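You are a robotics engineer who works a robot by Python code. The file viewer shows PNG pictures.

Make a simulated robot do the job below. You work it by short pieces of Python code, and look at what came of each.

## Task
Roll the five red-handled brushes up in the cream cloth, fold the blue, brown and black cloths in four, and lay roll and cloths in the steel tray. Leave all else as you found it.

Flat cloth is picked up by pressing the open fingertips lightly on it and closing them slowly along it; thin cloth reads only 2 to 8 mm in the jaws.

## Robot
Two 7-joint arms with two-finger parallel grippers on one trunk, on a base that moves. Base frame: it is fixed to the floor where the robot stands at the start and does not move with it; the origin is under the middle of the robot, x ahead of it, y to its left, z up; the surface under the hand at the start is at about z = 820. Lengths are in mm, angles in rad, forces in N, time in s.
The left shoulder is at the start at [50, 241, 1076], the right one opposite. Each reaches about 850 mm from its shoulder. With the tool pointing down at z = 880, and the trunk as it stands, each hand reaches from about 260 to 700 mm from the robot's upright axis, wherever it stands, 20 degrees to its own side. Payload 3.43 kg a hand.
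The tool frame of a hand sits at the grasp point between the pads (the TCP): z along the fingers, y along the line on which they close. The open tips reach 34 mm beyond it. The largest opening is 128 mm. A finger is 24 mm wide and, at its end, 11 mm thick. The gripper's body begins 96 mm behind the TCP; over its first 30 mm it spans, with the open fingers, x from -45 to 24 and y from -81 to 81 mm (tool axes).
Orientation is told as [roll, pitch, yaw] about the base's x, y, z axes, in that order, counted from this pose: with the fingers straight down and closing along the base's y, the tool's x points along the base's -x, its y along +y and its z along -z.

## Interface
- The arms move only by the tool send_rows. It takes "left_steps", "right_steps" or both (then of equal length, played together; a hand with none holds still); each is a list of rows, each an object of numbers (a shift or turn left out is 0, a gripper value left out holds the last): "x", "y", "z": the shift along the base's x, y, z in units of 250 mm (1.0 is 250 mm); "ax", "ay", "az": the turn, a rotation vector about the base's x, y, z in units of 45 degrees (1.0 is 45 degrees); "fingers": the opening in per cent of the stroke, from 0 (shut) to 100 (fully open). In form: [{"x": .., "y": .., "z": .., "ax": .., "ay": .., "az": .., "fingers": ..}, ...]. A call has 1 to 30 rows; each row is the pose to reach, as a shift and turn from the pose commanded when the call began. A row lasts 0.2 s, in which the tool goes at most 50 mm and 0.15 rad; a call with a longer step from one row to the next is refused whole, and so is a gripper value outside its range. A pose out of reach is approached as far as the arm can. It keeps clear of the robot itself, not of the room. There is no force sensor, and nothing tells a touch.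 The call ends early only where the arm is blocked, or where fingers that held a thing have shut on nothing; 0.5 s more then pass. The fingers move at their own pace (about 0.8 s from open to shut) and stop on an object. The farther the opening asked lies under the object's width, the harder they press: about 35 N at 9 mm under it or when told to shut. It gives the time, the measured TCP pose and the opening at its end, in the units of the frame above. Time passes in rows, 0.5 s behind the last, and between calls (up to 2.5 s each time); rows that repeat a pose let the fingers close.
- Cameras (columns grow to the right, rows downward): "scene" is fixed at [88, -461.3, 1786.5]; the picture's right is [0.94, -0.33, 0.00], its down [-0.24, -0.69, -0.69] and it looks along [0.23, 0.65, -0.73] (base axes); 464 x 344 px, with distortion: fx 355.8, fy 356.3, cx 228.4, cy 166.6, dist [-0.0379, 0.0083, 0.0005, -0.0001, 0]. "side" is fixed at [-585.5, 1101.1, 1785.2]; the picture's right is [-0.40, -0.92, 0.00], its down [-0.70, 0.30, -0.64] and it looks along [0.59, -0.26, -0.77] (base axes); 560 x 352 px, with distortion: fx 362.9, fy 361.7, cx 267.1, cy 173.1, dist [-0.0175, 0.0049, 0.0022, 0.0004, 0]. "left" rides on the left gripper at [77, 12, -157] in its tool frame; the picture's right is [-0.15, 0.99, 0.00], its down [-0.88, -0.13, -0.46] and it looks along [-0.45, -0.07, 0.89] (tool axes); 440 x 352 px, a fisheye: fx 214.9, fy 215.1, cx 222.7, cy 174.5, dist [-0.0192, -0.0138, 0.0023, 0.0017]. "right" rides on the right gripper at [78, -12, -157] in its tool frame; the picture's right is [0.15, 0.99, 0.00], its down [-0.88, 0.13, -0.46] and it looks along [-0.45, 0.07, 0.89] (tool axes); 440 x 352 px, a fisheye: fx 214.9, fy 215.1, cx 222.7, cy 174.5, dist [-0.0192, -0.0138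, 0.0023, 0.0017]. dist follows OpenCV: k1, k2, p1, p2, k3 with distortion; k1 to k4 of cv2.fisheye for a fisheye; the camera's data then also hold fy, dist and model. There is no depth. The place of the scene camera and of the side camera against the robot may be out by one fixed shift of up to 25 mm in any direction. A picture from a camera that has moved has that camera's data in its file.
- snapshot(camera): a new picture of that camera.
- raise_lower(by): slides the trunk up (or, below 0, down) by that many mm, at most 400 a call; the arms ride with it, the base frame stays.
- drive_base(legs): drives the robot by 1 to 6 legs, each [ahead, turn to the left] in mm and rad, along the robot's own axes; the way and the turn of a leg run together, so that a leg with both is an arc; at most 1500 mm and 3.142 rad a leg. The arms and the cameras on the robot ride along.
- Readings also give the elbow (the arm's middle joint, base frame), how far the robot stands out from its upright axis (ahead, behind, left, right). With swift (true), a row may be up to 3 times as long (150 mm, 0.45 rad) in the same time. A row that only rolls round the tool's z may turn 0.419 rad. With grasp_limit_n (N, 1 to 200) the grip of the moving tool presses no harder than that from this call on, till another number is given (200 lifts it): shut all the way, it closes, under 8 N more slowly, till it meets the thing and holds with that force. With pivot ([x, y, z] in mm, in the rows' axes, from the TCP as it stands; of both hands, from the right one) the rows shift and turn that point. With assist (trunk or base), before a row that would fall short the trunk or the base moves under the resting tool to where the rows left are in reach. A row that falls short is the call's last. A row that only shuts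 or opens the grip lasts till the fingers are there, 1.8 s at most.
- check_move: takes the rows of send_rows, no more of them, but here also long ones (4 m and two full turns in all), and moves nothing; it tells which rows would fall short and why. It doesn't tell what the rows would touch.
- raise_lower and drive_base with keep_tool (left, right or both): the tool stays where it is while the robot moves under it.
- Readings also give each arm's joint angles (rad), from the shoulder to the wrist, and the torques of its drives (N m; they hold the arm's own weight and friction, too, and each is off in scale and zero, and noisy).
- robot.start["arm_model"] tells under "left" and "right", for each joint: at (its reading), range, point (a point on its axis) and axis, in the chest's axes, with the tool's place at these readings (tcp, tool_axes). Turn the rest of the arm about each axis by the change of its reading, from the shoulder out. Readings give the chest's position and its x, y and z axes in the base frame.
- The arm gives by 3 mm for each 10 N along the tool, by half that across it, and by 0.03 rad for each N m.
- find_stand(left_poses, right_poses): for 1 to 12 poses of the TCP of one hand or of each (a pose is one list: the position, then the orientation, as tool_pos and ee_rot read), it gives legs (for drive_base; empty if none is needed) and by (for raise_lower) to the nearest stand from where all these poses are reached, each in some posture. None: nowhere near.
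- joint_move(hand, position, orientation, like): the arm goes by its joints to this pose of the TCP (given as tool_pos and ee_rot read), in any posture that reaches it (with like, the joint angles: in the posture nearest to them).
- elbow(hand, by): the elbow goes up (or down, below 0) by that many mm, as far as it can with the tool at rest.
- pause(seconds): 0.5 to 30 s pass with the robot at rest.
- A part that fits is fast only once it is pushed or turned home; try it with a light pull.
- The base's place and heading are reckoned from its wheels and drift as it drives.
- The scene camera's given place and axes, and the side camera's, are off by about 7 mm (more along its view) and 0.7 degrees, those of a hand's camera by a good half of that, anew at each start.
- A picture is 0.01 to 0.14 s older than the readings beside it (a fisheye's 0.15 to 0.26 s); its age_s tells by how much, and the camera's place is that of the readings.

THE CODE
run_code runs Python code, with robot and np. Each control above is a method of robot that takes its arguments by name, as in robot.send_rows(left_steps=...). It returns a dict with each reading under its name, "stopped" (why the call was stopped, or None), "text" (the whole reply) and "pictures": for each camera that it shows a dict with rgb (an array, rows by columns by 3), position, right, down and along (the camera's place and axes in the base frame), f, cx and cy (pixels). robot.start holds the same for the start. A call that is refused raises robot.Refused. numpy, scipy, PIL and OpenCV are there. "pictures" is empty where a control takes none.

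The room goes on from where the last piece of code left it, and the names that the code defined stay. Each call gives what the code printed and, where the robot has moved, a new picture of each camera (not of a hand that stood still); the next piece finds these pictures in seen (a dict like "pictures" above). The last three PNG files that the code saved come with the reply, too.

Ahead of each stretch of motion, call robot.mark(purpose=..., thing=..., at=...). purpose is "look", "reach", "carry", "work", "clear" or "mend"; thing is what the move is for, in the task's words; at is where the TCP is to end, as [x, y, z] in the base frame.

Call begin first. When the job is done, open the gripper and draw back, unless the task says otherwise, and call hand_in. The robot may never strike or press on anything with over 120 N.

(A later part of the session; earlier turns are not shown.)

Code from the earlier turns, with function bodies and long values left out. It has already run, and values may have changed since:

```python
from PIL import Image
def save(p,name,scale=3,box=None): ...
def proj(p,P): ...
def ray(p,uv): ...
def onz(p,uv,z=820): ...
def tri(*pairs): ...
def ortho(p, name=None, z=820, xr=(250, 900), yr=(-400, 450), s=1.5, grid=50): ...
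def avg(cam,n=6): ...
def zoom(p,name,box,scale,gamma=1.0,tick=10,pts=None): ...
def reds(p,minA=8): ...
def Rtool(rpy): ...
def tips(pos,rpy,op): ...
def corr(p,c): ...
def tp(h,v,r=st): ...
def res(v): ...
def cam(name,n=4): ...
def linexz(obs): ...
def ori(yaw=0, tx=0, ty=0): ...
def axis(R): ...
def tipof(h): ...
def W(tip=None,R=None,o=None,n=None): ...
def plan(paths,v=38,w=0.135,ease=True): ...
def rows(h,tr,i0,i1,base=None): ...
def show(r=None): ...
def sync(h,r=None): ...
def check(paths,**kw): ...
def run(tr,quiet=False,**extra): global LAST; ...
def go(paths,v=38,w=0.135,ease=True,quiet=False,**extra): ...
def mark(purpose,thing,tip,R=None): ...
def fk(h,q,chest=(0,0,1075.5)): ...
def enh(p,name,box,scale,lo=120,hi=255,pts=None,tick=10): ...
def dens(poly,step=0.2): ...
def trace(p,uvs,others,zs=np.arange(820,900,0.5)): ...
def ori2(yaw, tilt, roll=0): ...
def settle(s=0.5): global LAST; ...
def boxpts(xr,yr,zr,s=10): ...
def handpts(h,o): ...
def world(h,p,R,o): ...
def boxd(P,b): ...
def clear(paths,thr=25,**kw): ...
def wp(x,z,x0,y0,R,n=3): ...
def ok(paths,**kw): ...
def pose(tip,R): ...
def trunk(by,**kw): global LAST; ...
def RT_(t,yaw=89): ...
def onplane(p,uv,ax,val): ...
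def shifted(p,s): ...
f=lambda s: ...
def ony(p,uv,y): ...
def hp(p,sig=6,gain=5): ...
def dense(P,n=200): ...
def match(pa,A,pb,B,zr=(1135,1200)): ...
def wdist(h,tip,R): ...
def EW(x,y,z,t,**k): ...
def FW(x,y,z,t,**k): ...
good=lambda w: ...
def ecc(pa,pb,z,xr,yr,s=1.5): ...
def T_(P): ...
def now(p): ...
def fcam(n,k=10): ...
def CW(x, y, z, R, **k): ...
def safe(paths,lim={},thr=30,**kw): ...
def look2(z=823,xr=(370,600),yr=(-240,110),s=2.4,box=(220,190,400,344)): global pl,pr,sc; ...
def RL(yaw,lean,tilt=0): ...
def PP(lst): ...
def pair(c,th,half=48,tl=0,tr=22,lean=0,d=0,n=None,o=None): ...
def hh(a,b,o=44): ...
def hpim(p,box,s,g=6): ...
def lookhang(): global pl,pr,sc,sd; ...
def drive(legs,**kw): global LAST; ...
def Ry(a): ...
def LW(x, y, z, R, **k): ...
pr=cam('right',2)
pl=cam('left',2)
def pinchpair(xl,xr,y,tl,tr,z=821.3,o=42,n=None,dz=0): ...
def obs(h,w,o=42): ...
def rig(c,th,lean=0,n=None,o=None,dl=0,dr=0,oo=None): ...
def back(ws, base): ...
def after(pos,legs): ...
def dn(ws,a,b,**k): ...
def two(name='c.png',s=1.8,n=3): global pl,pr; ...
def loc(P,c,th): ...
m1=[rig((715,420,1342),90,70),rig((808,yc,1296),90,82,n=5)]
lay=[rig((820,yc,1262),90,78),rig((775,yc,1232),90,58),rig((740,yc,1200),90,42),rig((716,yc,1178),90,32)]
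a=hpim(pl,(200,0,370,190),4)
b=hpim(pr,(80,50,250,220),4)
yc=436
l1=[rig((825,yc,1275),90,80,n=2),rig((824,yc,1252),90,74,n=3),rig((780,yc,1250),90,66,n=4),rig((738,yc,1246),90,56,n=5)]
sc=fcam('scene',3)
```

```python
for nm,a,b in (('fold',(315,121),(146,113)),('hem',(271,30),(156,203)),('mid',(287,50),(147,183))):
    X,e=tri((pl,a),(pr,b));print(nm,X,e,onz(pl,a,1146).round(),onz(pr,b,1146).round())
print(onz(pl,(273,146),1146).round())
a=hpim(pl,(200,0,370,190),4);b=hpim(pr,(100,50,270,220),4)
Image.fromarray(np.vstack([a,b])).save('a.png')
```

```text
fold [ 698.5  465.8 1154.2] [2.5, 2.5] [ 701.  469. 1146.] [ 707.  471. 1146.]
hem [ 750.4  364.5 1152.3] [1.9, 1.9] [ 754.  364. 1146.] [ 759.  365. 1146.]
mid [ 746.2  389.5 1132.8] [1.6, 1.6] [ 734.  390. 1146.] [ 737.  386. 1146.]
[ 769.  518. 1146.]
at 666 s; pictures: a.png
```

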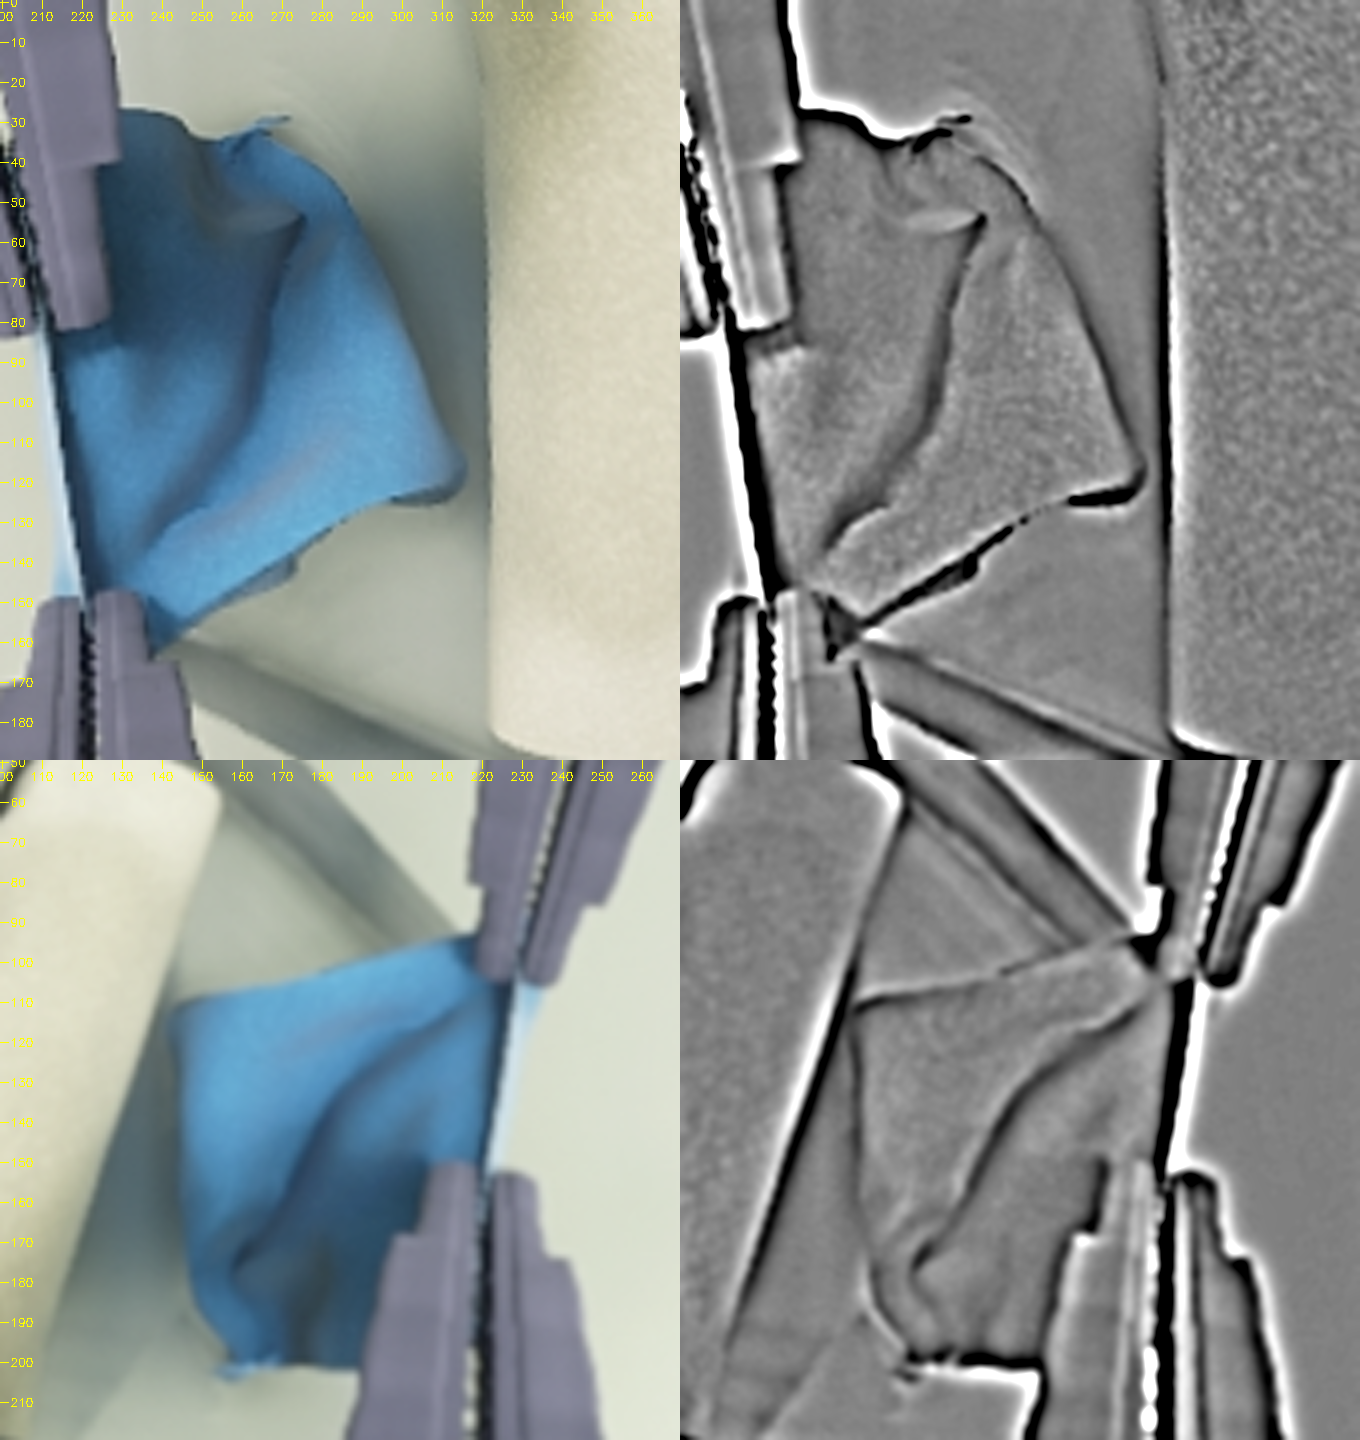

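```python
def laypath(yc,xe=804,le=44,th=90):
    return [rig((706,yc,1288),th,56),rig((684,yc,1274),th,56,n=3),rig((732,yc,1249),th,52,n=4),rig((770,yc,1218),th,48,n=3),rig((xe-9,yc,1180),th,le+1,n=3),rig((xe,yc,1160),th,le,n=3)]
for yc,xe,le in ((425,804,44),(440,804,44),(440,820,48),(455,804,46),(455,820,48)):
    p=laypath(yc,xe,le);print(yc,xe,le,[wdist(h,x['tip'],x['R']) for h,x in zip(('left','right'),p[-1])]);clear(PP(p),thr=25);check(PP(p))
```

```text
425 804 44 [577.0, 552.0]
clearance {'hands': (28.4, 13), 'left-shelf': (8.2, 17), 'left-tb': (24.8, 17), 'left-floor': (8.2, 17), 'left-roll': (11.5, 17), 'right-shelf': (6.7, 17), 'right-floor': (6.7, 17), 'right-roll': (0.0, 13)} of 18
18 rows: every row is in reach
440 804 44 [582.0, 563.0]
clearance {'hands': (28.4, 13), 'left-shelf': (8.2, 17), 'left-tb': (24.8, 17), 'left-floor': (8.2, 17), 'left-roll': (11.5, 17), 'right-shelf': (6.7, 17), 'right-floor': (6.7, 17), 'right-roll': (0.0, 13)} of 18
18 rows: every row is in reach
440 820 48 [582.0, 565.0]
clearance {'hands': (28.4, 12), 'left-shelf': (7.8, 17), 'left-wall': (16.5, 17), 'left-tb': (9.5, 17), 'left-tl': (24.5, 17), 'left-floor': (7.8, 17), 'left-roll': (1.0, 17), 'right-shelf': (1.7, 17), 'right-wall': (18.3, 17), 'right-tb': (11.3, 17), 'right-floor': (1.7, 17), 'right-roll': (0.0, 15)} of 18
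18 rows: every row is in reach
455 804 46 [580.0, 569.0]
clearance {'hands': (28.4, 12), 'left-shelf': (8.0, 17), 'left-tl': (13.9, 17), 'left-floor': (8.0, 17), 'left-roll': (6.2, 17), 'right-shelf': (5.6, 17), 'right-floor': (5.6, 17), 'right-roll': (0.0, 13)} of 18
18 rows: every row is in reach
455 820 48 [588.0, 576.0]
clearance {'hands': (28.4, 12), 'left-shelf': (7.8, 17), 'left-wall': (16.5, 17), 'left-tb': (9.5, 17), 'left-tl': (10.4, 17), 'left-floor': (7.8, 17), 'left-roll': (1.0, 17), 'right-shelf': (1.7, 17), 'right-wall': (18.3, 17), 'right-tb': (11.3, 17), 'right-floor': (1.7, 17), 'right-roll': (0.0, 15)} of 18
18 rows: every row is in reach
at 666 s; pictures: scene, side
```

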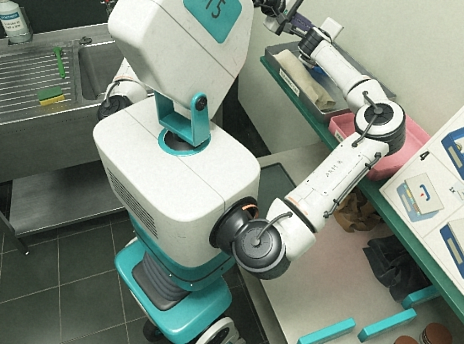

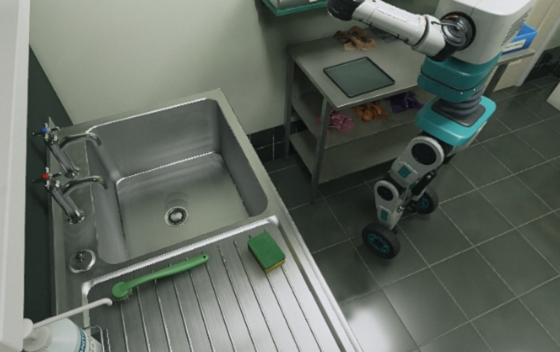

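```python
for yc in (430,445):
  for xe,ze in ((806,1166),(816,1170),(812,1176)):
    for le in (34,37,40):
        w=rig((xe,yc,ze),90,le)
        r=robot.check_move(**{h+'_steps':[rows(h,plan(PP([w]))[h],0,99)[0]] if False else rows(h,plan(PP([w]))[h],0,len(plan(PP([w]))[h][0])) for h in ('left','right')})
        print(yc,xe,ze,le,[wdist(h,x['tip'],x['R']) for h,x in zip(('left','right'),w)],{k:v for k,v in obs('left',w[0],12).items() if v<22 and k!='shelf'},{k:v for k,v in obs('right',w[1],12).items() if v<22 and k!='shelf'},r['text'][:90])
```

```text
430 806 1166 34 [623.0, 582.0] {'tb': 17, 'floor': 12} {'wall': 12, 'tb': 19, 'floor': 11, 'roll': 12} left hand would fall short: row 4 (row 4: the arm is stretched; short by 7.0 mm and 0.035 
430 806 1166 37 [610.0, 575.0] {'tb': 17, 'floor': 11} {'wall': 18, 'tb': 19, 'floor': 10, 'roll': 7} every row is in reach
430 806 1166 40 [598.0, 567.0] {'tb': 18, 'floor': 11} {'tb': 20, 'floor': 9, 'roll': 2} every row is in reach
430 816 1170 34 [633.0, 590.0] {'wall': 14, 'tb': 7, 'floor': 16} {'wall': 2, 'tb': 9, 'floor': 15} left hand would fall short: row 4 (row 4: the arm is stretched; short by 15.0 mm and 0.07 
430 816 1170 37 [620.0, 582.0] {'wall': 14, 'tb': 7, 'floor': 15} {'wall': 8, 'tb': 9, 'floor': 14, 'roll': 18} left hand would fall short: row 4 (row 4: the arm is stretched; short by 6.0 mm and 0.017 
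430 816 1170 40 [608.0, 575.0] {'wall': 15, 'tb': 8, 'floor': 15} {'wall': 13, 'tb': 10, 'floor': 13, 'roll': 13} every row is in reach
430 812 1176 34 [631.0, 588.0] {'wall': 18, 'tb': 11} {'wall': 6, 'tb': 13, 'floor': 21} left hand would fall short: row 4 (row 4: the arm is stretched; short by 13.0 mm and 0.07 
430 812 1176 37 [618.0, 581.0] {'wall': 18, 'tb': 12, 'floor': 21} {'wall': 12, 'tb': 14, 'floor': 20, 'roll': 18} left hand would fall short: row 4 (row 4: the arm is stretched; short by 5.0 mm and 0.017 
430 812 1176 40 [606.0, 573.0] {'wall': 19, 'tb': 13, 'floor': 21} {'wall': 17, 'tb': 14, 'floor': 19, 'roll': 13} every row is in reach
445 806 1166 34 [628.0, 592.0] {'tb': 17, 'floor': 12} {'wall': 12, 'tb': 19, 'floor': 11, 'roll': 12} left hand would fall short: row 4 (row 4: the arm is stretched; short by 10.0 mm and 0.052
445 806 1166 37 [615.0, 585.0] {'tb': 17, 'floor': 11} {'wall': 18, 'tb': 19, 'floor': 10, 'roll': 7} left hand would fall short: row 4 (row 4: the arm is stretched; short by 4.0 mm and 0.017 
445 806 1166 40 [603.0, 578.0] {'tb': 18, 'floor': 11} {'tb': 20, 'floor': 9, 'roll': 2} every row is in reach
445 816 1170 34 [638.0, 600.0] {'wall': 14, 'tb': 7, 'floor': 16} {'wall': 2, 'tb': 9, 'floor': 15} left hand would fall short: row 4 (row 4: the arm is stretched; short by 17.0 mm and 0.07 
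445 816 1170 37 [625.0, 593.0] {'wall': 14, 'tb': 7, 'floor': 15} {'wall': 8, 'tb': 9, 'floor': 14, 'roll': 18} left hand would fall short: row 4 (row 4: the arm is stretched; short by 10.0 mm and 0.035
445 816 1170 40 [613.0, 585.0] {'wall': 15, 'tb': 8, 'floor': 15} {'wall': 13, 'tb': 10, 'floor': 13, 'roll': 13} every row is in reach
445 812 1176 34 [636.0, 598.0] {'wall': 18, 'tb': 11} {'wall': 6, 'tb': 13, 'floor': 21} left hand would fall short: row 4 (row 4: the arm is stretched; short by 15.0 mm and 0.07 
445 812 1176 37 [623.0, 591.0] {'wall': 18, 'tb': 12, 'floor': 21} {'wall': 12, 'tb': 14, 'floor': 20, 'roll': 18} left hand would fall short: row 4 (row 4: the arm is stretched; short by 8.0 mm and 0.035 
445 812 1176 40 [611.0, 584.0] {'wall': 19, 'tb': 13, 'floor': 21} {'wall': 17, 'tb': 14, 'floor': 19, 'roll': 13} every row is in reach
at 666 s; pictures: scene, side
```

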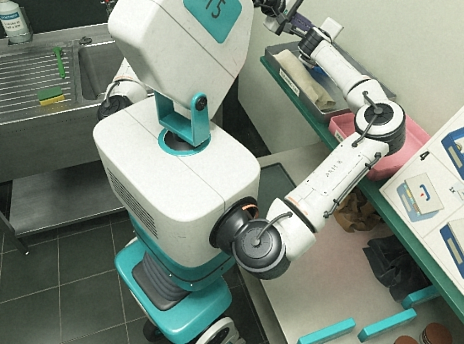

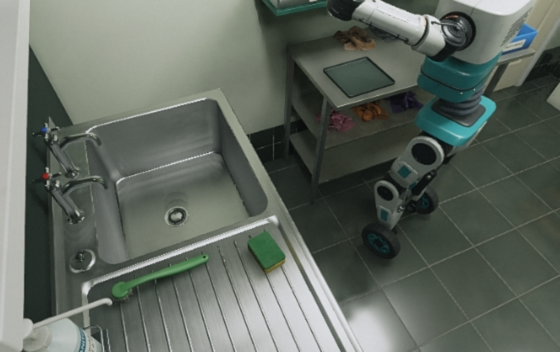

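```python
yc=445
l2=[rig((716,441,1280),90,58,n=3),rig((686,yc,1282),90,58,n=4)]
mark('carry','blue cloth',(816,yc+54,1170),rig((816,yc,1170),90,40)[0]['R'])
safe(PP(l2),thr=40)
go(PP(l2))
two()
sc=fcam('scene',3)
zoom(sc,'a.png',(240,0,420,140),6,0.8,20)
```

```text
clearance {'hands': (28.4, 0)} of 7
7 rows: every row is in reach
left tip [ 686.3  499.2 1283.5] err [-0.2  0.2  0. ] [0.1 0.1 0. ] open 2.0 elb [181.0, 550.0, 1331.0] q [ 2.09  0.86 -1.68  1.52 -1.63  0.93 -1.17] tau [15.2 -2.   6.5 -2.6 -0.7 -0.6  0.1]
right tip [ 678.6  414.6 1285.8] err [-0.   0.6  0.4] [-0.1 -0.1  0.2] open 2.6 elb [524.0, -66.0, 1373.0] q [ 2.07  0.05 -1.68  1.36 -2.1   0.94  0.03] tau [15.2  3.3  5.9 -3.7 -0.5  0.2 -0. ]
t 667.6 chest [134.3, 30.9, 1225.3] stopped None
at 668 s; pictures: scene, right, left, side, c.png, a.png
```

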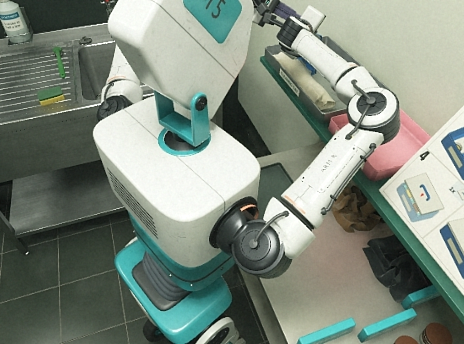

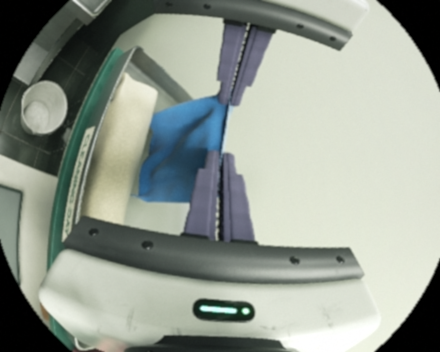

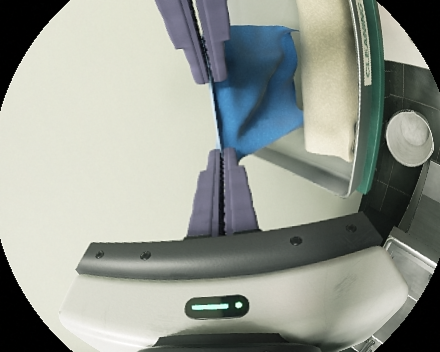

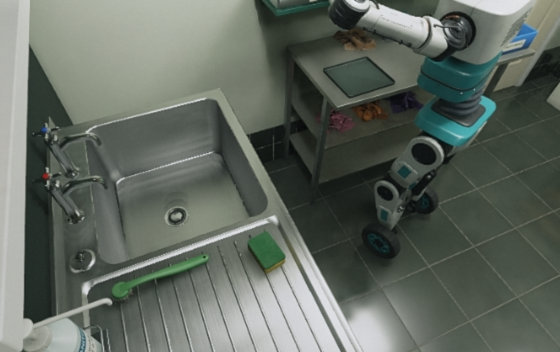

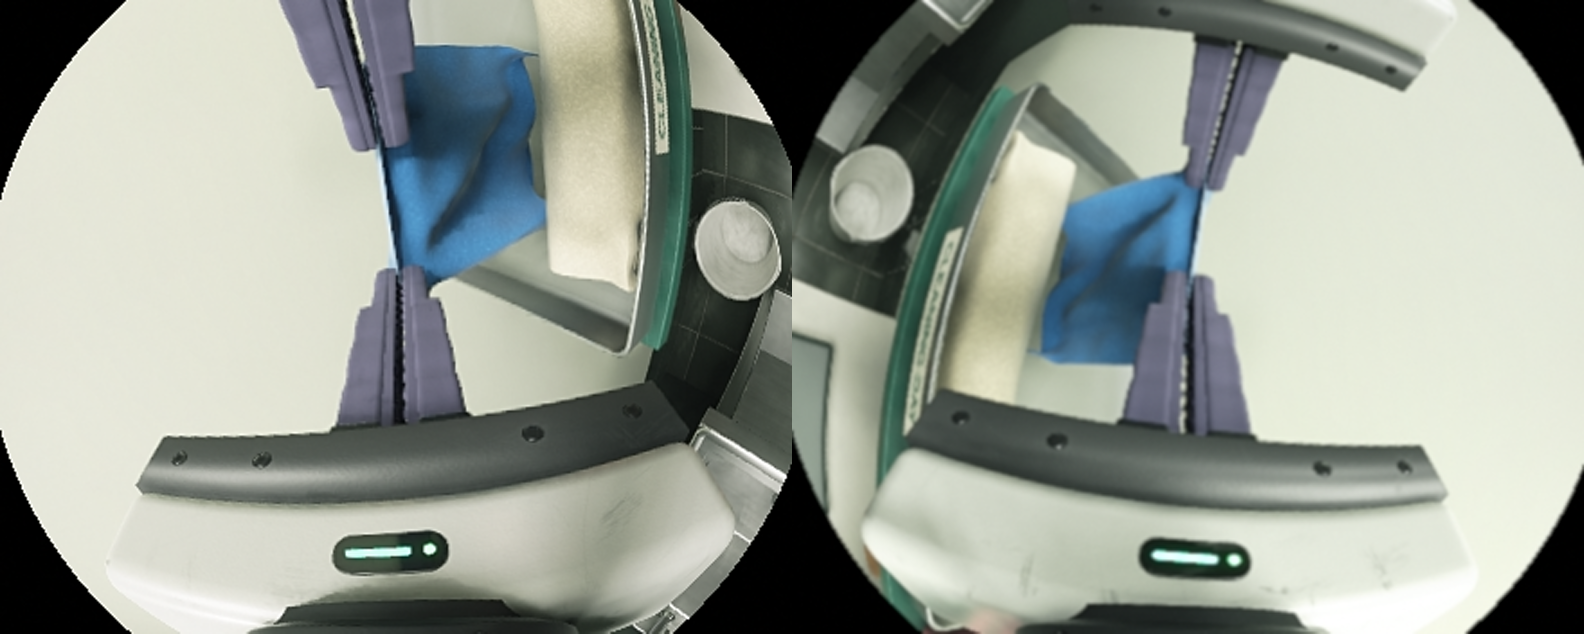

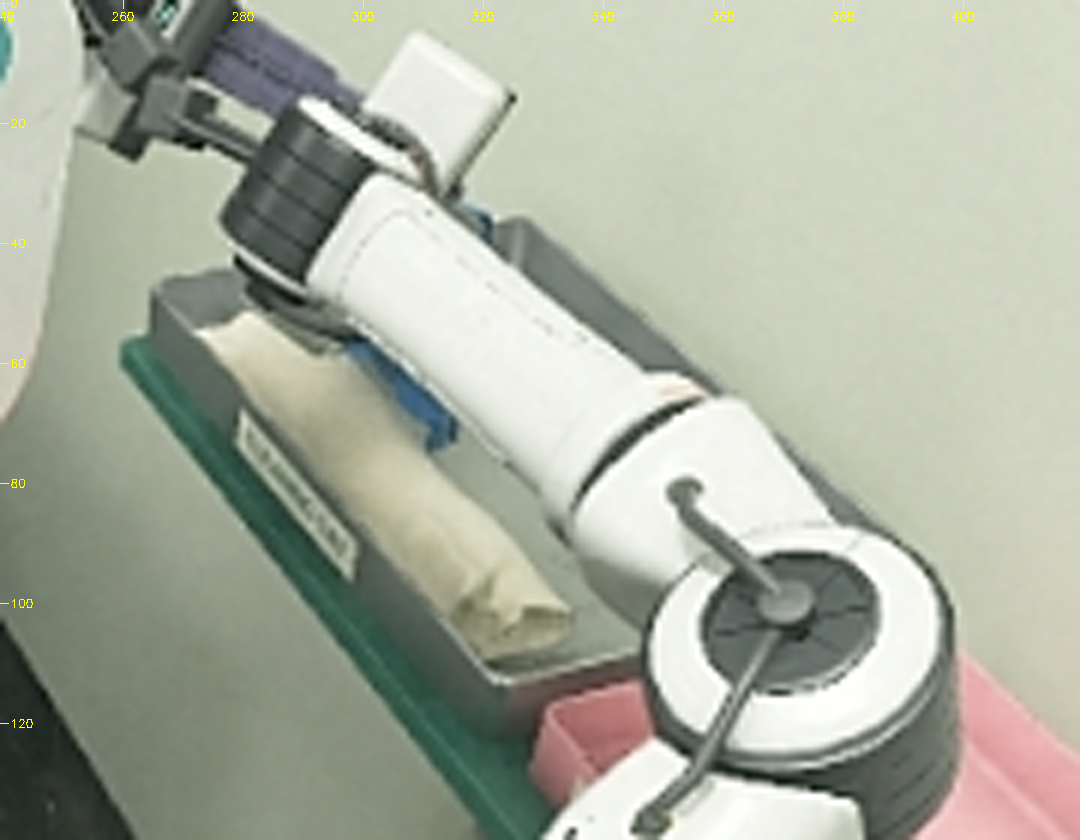

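```python
l3=[rig((700,yc,1262),90,56,n=2),rig((734,yc,1246),90,48,n=3),rig((774,yc,1222),90,42,n=3),rig((803,yc,1194),90,39.5,n=3),rig((816,yc,1171),90,40,n=4)]
safe(PP(l3),lim={'tb':6,'roll':6,'wall':8},thr=22)
go(PP(l3))
two()
sc=fcam('scene',3)
zoom(sc,'a.png',(240,0,420,140),6,0.8,20)
Image.fromarray(np.hstack([ortho(p,None,1152,(640,860),(330,580),2.6,25) for p in (pl,pr)])).save('b.png')
```

```text
clearance {'hands': (28.4, 9), 'left-shelf': (19.7, 14), 'left-wall': (19.3, 14), 'left-tb': (12.3, 14), 'left-floor': (19.7, 14), 'right-shelf': (18.3, 14), 'right-wall': (13.3, 14), 'right-tb': (14.3, 14), 'right-floor': (18.3, 14), 'right-roll': (13.1, 14)} of 15
15 rows: left hand would fall short: row 14 (row 14: the arm is stretched; short by 6.0 mm and 0.0 rad; no clear posture reaches the last pose from here; it does with the base 100.0 mm ahead and 0.0 to the left; it does with the tool turned by [0.017, -0.262, -0.017] rad about the base axes; with assist the robot looks for a place from which the rows are in reach)
Traceback (most recent call last):
  File "code232", line 2, in <module>
    safe(PP(l3),lim={'tb':6,'roll':6,'wall':8},thr=22)
    ~~~~^^^^^^^^^^^^^^^^^^^^^^^^^^^^^^^^^^^^^^^^^^^^^^
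  File "code147", line 14, in safe
    ok(paths,**kw)
    ~~^^^^^^^^^^^^
  File "code53", line 3, in ok
    r=check(paths,**kw);assert r.get('every row is in reach') is not None or 'every row is in reach' in r['text']
                               ^^^^^^^^^^^^^^^^^^^^^^^^^^^^^^^^^^^^^^^^^^^^^^^^^^^^^^^^^^^^^^^^^^^^^^^^^^^^^^^^^^
AssertionError
at 668 s; pictures: scene, side
```

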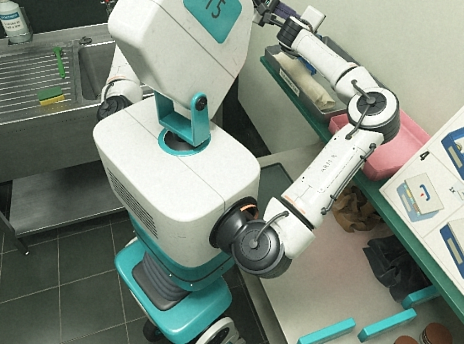

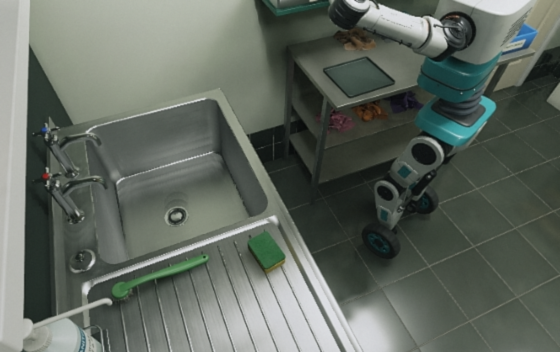

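```python
yc=441
l3=[rig((700,444,1262),90,56,n=2),rig((734,yc,1246),90,48,n=3),rig((774,yc,1223),90,43,n=3),rig((802,yc,1194),90,41.5,n=3),rig((814,yc,1171),90,42,n=4)]
safe(PP(l3),lim={'tb':6,'roll':6,'wall':8},thr=22)
go(PP(l3))
two()
sc=fcam('scene',3)
zoom(sc,'a.png',(240,0,420,140),6,0.8,20)
Image.fromarray(np.hstack([ortho(p,None,1152,(640,860),(330,580),2.6,25) for p in (pl,pr)])).save('b.png')
```

```text
clearance {'hands': (28.4, 9), 'left-shelf': (19.5, 14), 'left-wall': (21.6, 14), 'left-tb': (14.6, 14), 'left-floor': (19.5, 14), 'right-shelf': (18.0, 14), 'right-wall': (19.2, 14), 'right-tb': (16.6, 14), 'right-floor': (18.0, 14), 'right-roll': (8.6, 14)} of 15
15 rows: every row is in reach
left tip [ 815.1  494.6 1172.2] err [ 0.4 -0.5 -0. ] [0.3 0.2 0. ] open 2.0 elb [347.0, 425.0, 1305.0] q [ 1.84  0.2  -1.66  0.47 -1.4   1.06 -1.68] tau [20.6  1.   2.8 -1.9 -0.4 -0.8  0.1]
right tip [ 807.5  410.3 1176. ] err [-0.2  0.2 -0.4] [0.3 0.4 0.2] open 2.6 elb [547.0, -41.0, 1287.0] q [ 1.78  0.01 -1.61  0.8  -1.71  0.74 -0.55] tau [18.4  1.9  5.  -1.6 -0.1 -0.5 -0. ]
t 671.6 chest [134.5, 30.7, 1224.8] stopped None
at 672 s; pictures: scene, right, left, side, c.png, a.png, b.png
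```

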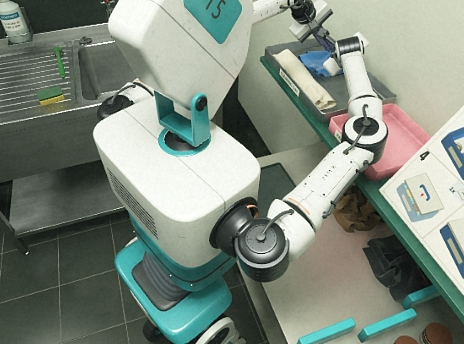

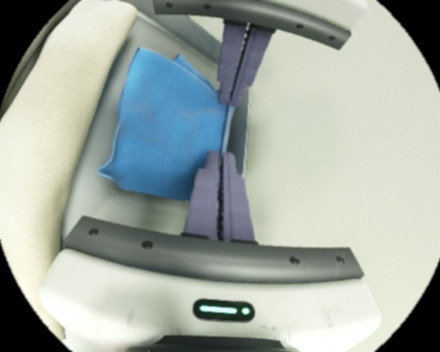

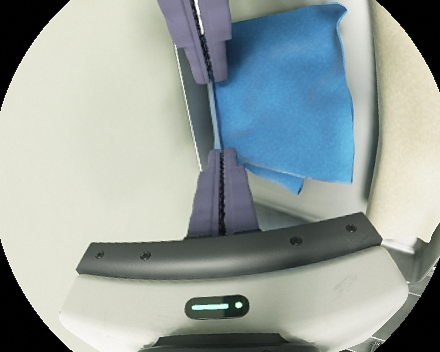

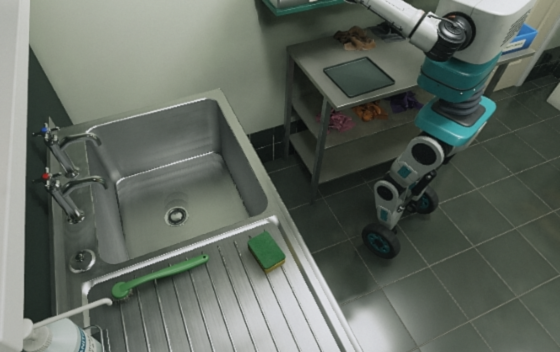

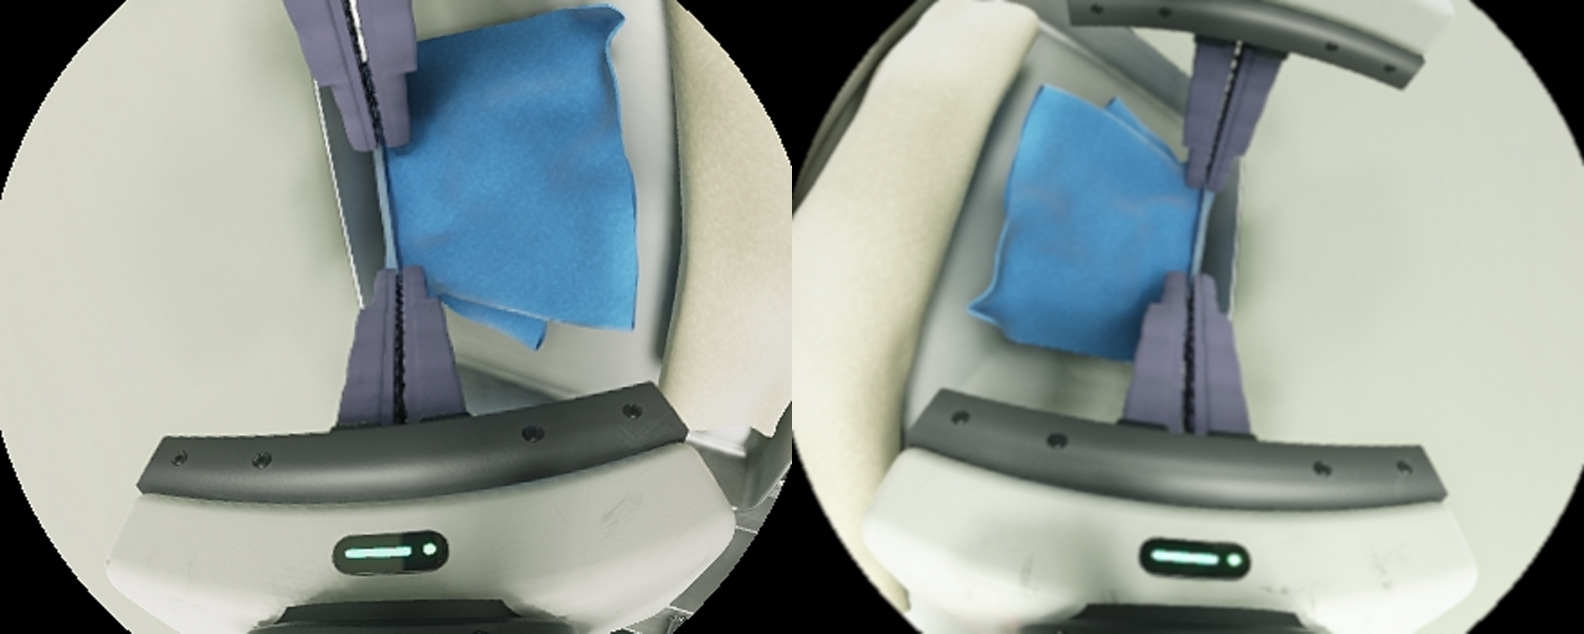

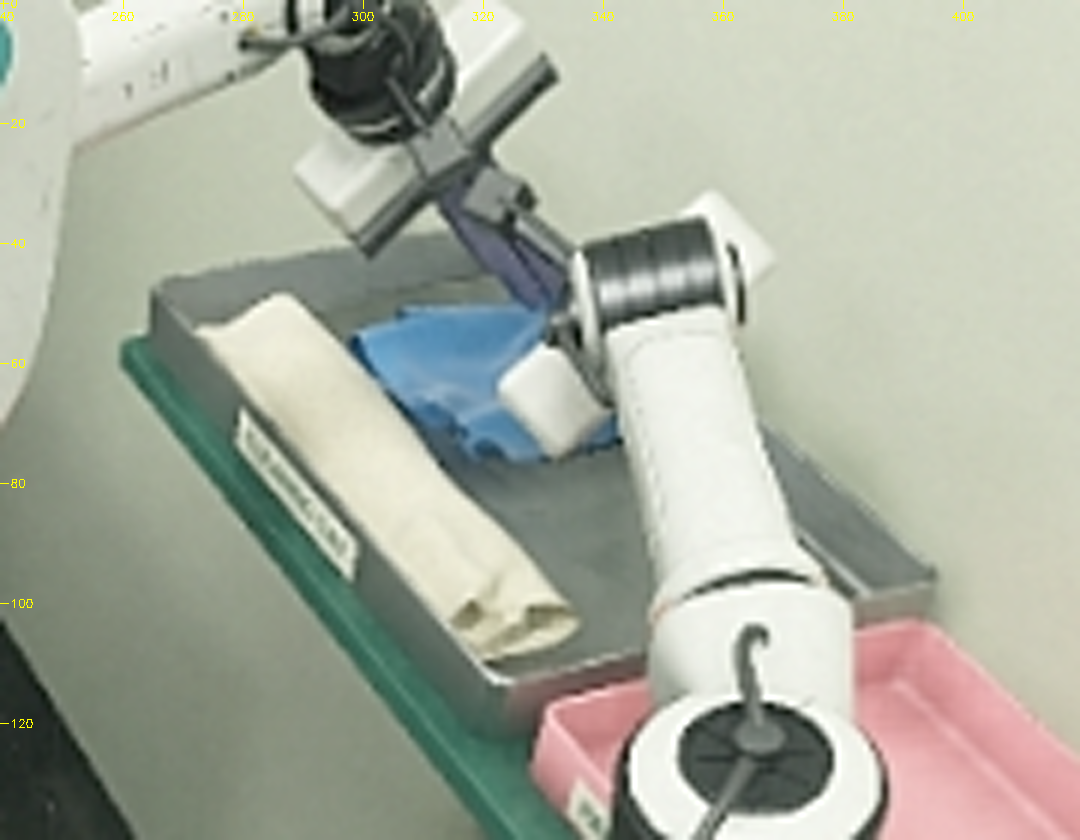

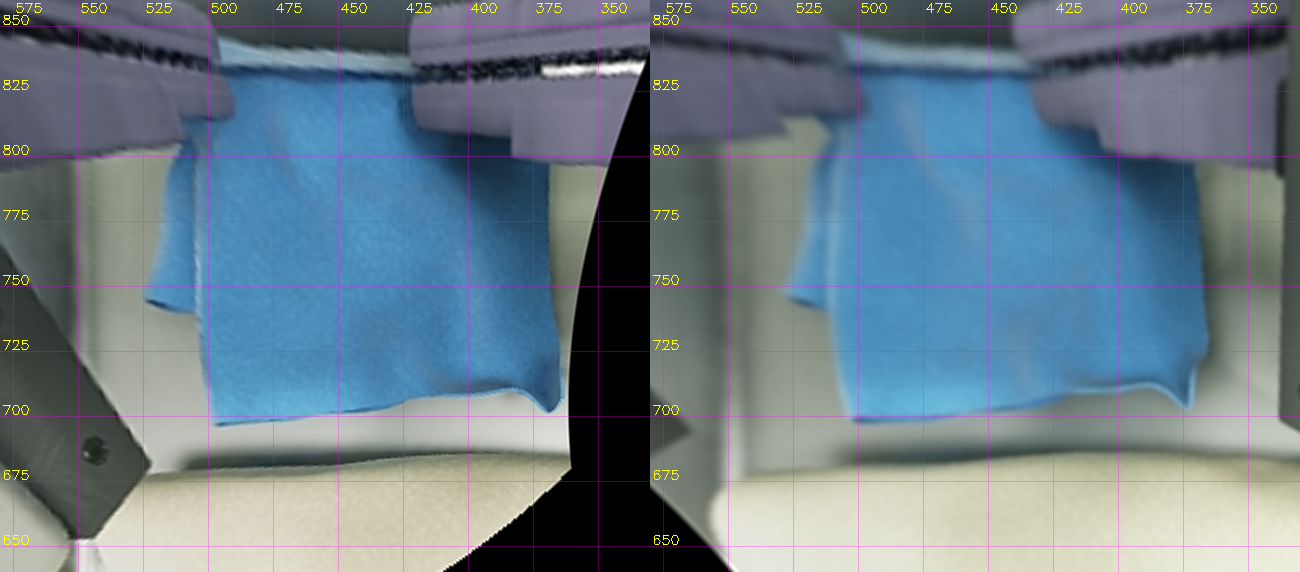

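```python
pl=cam('left',8);pr=cam('right',8);sc=fcam('scene',10)
a=hpim(pl,(225,140,325,210),7);b=hpim(pr,(150,40,250,110),7)
Image.fromarray(np.vstack([a,b])).save('a.png')
Image.fromarray(hpim(sc,(290,40,350,85),12)).save('b.png')
```

```text
at 672 s; pictures: a.png, b.png
```

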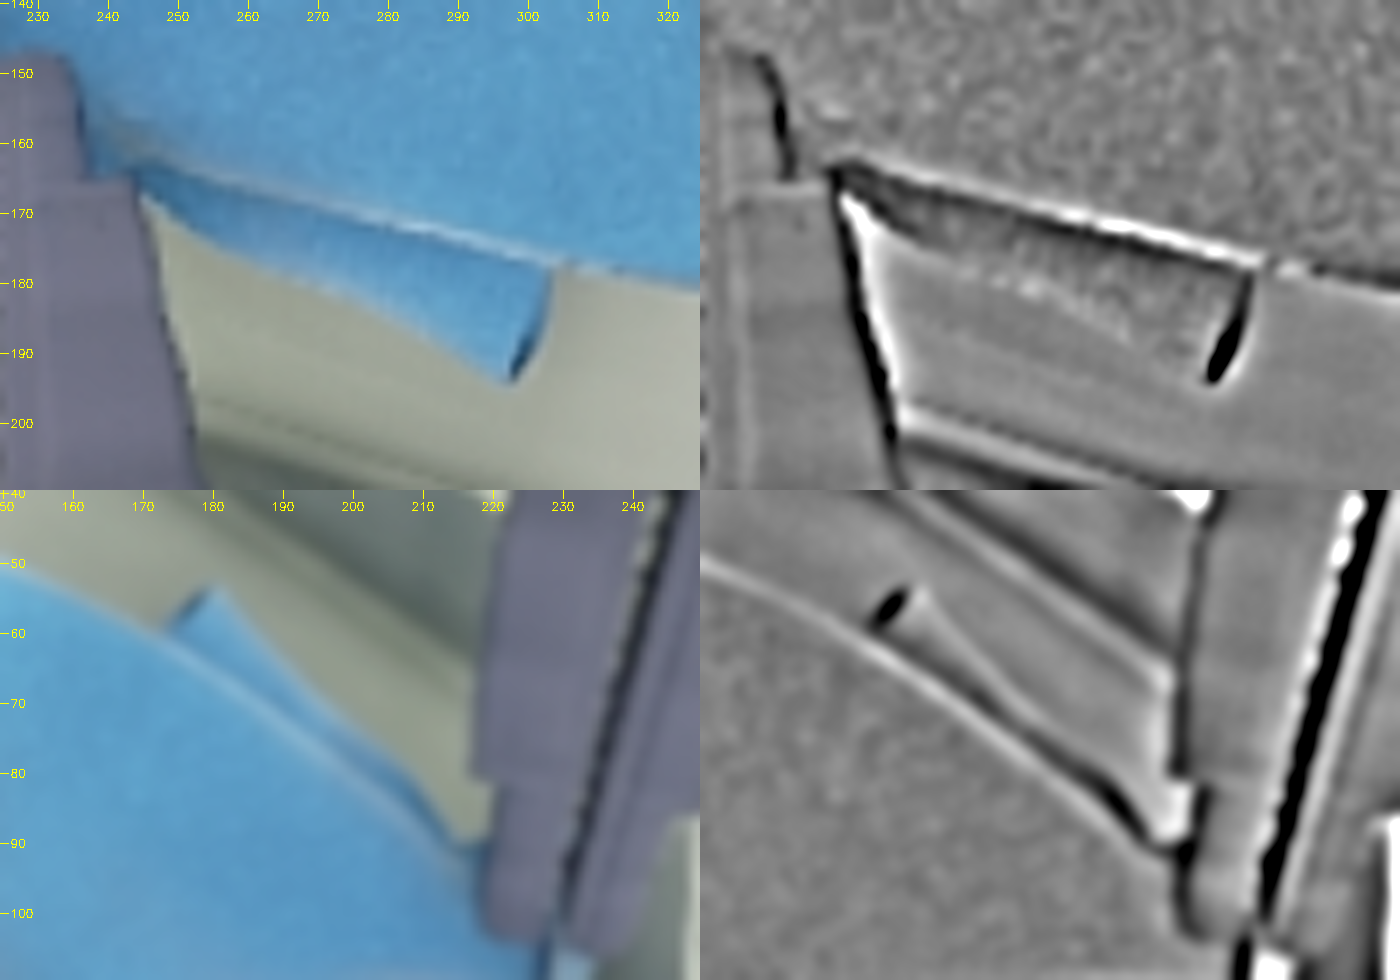

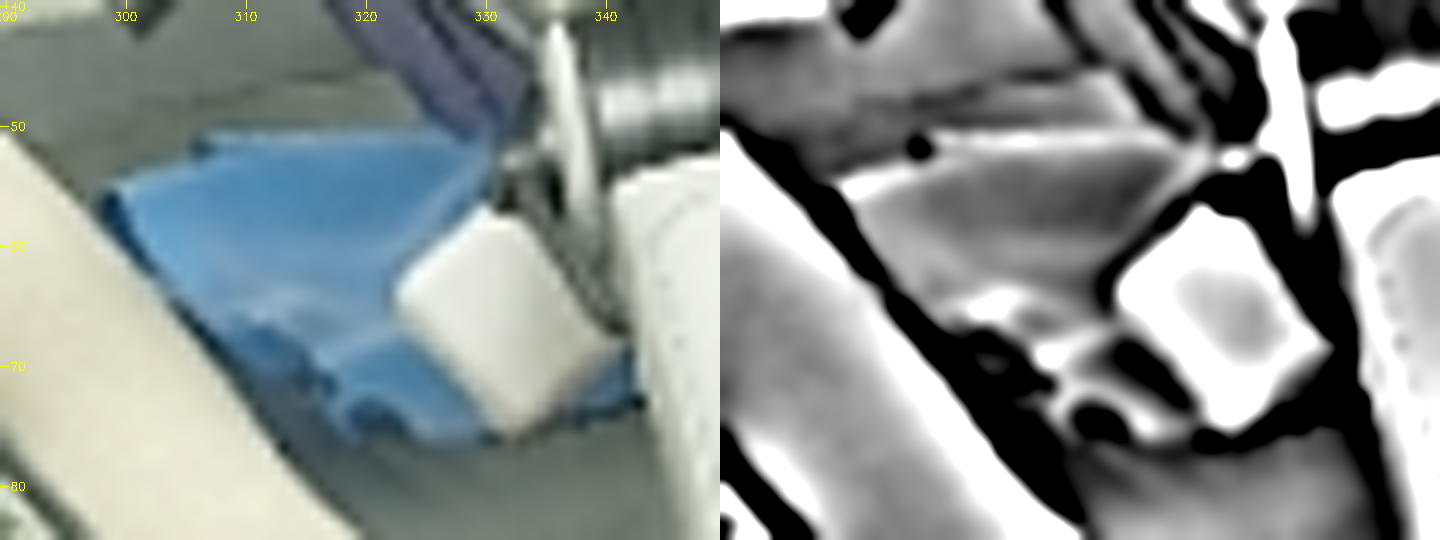

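```python
rel=[rig((815,yc,1170),90,42,o=15,n=3),rig((815,yc,1172),90,42,o=15,n=1),rig((792,yc,1203),90,41,o=15,n=3),rig((755,yc,1250),90,38,o=20,n=3)]
mark('clear','blue cloth',rel[-1][0]['tip'],rel[-1][0]['R'])
safe(PP(rel),lim={'tb':5,'roll':6,'wall':8},thr=22)
go(PP(rel))
two()
sc=fcam('scene',6)
zoom(sc,'a.png',(270,20,380,110),9,0.8,20)
Image.fromarray(np.hstack([ortho(p,None,1152,(640,860),(330,580),2.6,25) for p in (pl,pr)])).save('b.png')
```

```text
clearance {'hands': (28.4, 8), 'left-shelf': (13.5, 2), 'left-wall': (15.0, 3), 'left-tb': (8.1, 2), 'left-floor': (13.5, 2), 'right-shelf': (12.0, 2), 'right-wall': (17.0, 3), 'right-tb': (10.0, 2), 'right-floor': (12.0, 2), 'right-roll': (8.6, 2)} of 10
10 rows: every row is in reach
left tip [ 756.   494.8 1251.4] err [-0.  -0.2  0.1] [-0.2 -0.2  0.2] open 20.0 elb [312.0, 447.0, 1351.0] q [ 2.01  0.31 -1.65  0.63 -1.39  1.27 -1.6 ] tau [18.6 -1.2  4.1 -1.6  0.1 -0.7  0.1]
right tip [ 749.3  409.6 1255.9] err [ 0.1 -0.4  0.2] [ 0.   0.1 -0. ] open 20.2 elb [533.0, -46.0, 1335.0] q [ 1.93  0.01 -1.54  0.89 -1.64  0.93 -0.45] tau [16.7  2.1  5.6 -1.7 -0.1 -0.9 -0. ]
t 674.3 chest [134.5, 30.8, 1224.7] stopped None
at 674 s; pictures: scene, right, left, side, c.png, a.png, b.png
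```

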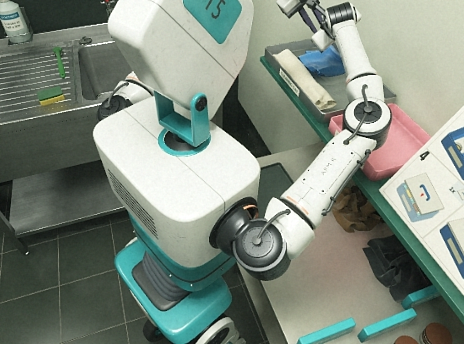

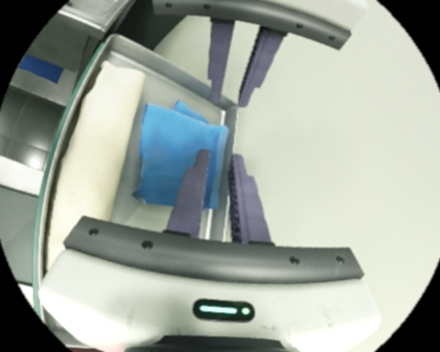

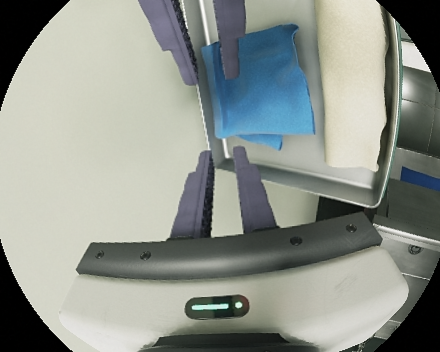

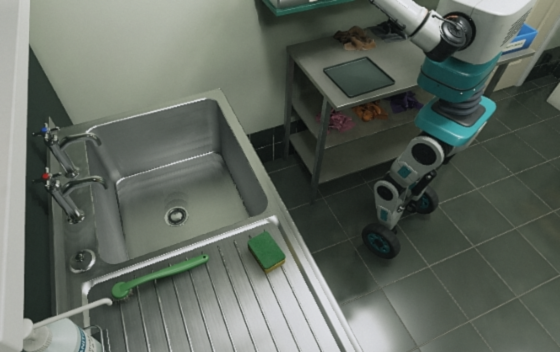

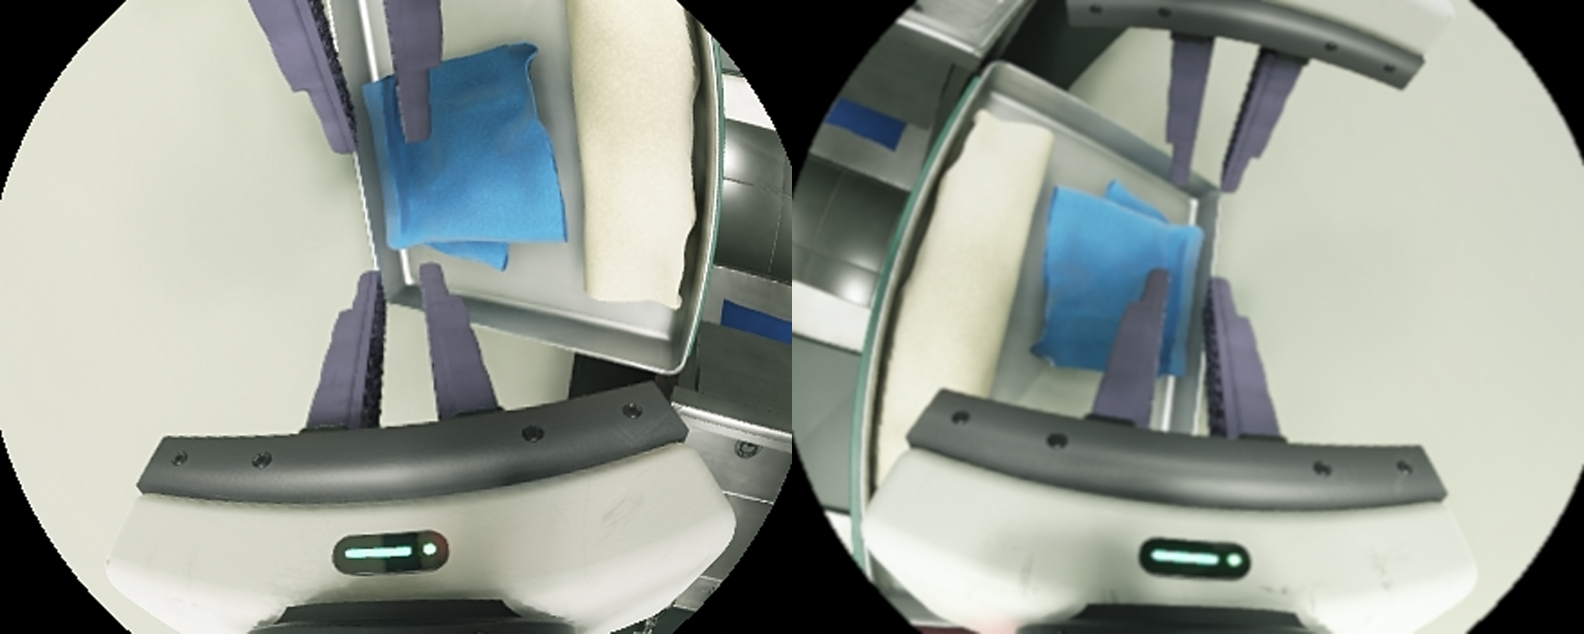

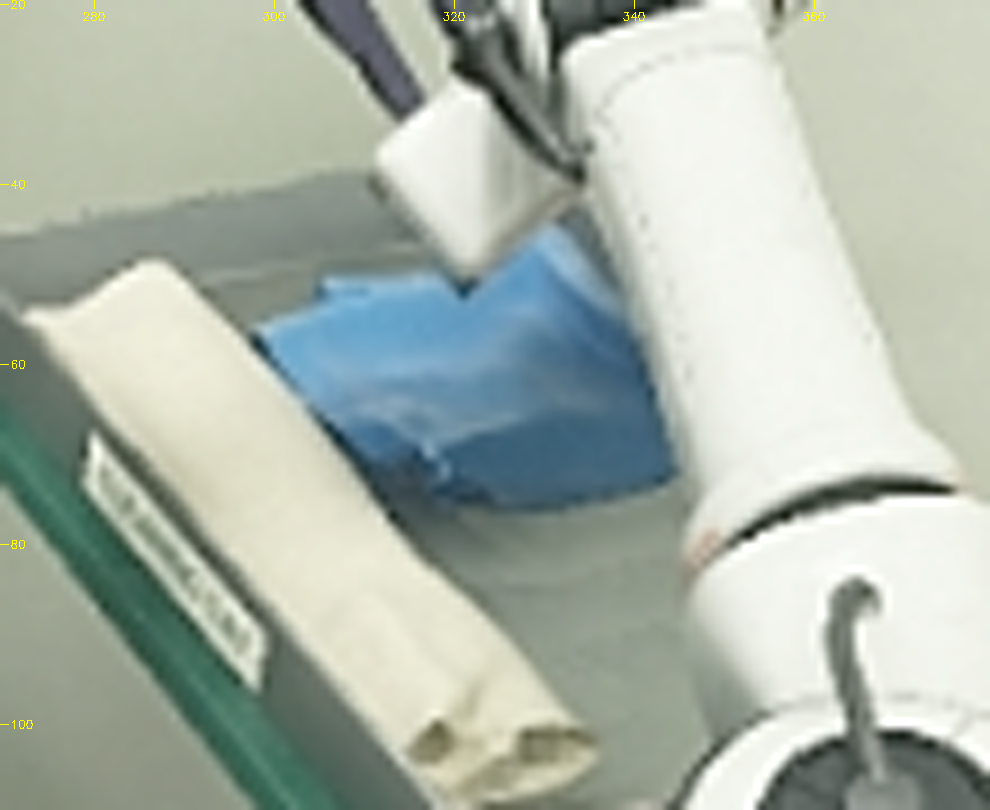

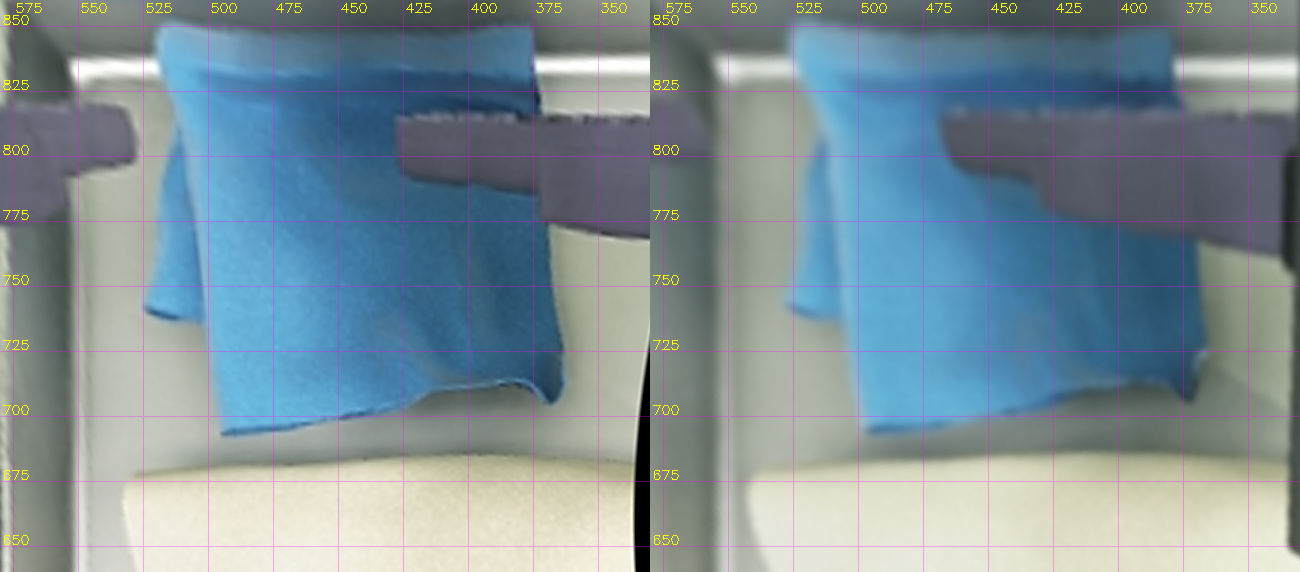

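```python
pl=cam('left',12);pr=cam('right',12);sc=fcam('scene',12)
print(tri((pl,(217,137)),(pr,(229,127))),tri((pl,(202,47)),(pr,(220,208))))
a=hpim(pl,(195,15,325,160),5,10);b=hpim(pr,(120,85,250,220),5,10)
Image.fromarray(np.vstack([a,b])).save('a.png')
Image.fromarray(hpim(sc,(290,40,350,85),12,4)).save('b.png')
```

```text
(array([ 821.6,  504.4, 1183.1]), [1.8, 1.8]) (array([ 828.3,  378.4, 1176.4]), [2.2, 2.2])
at 674 s; pictures: a.png, b.png
```

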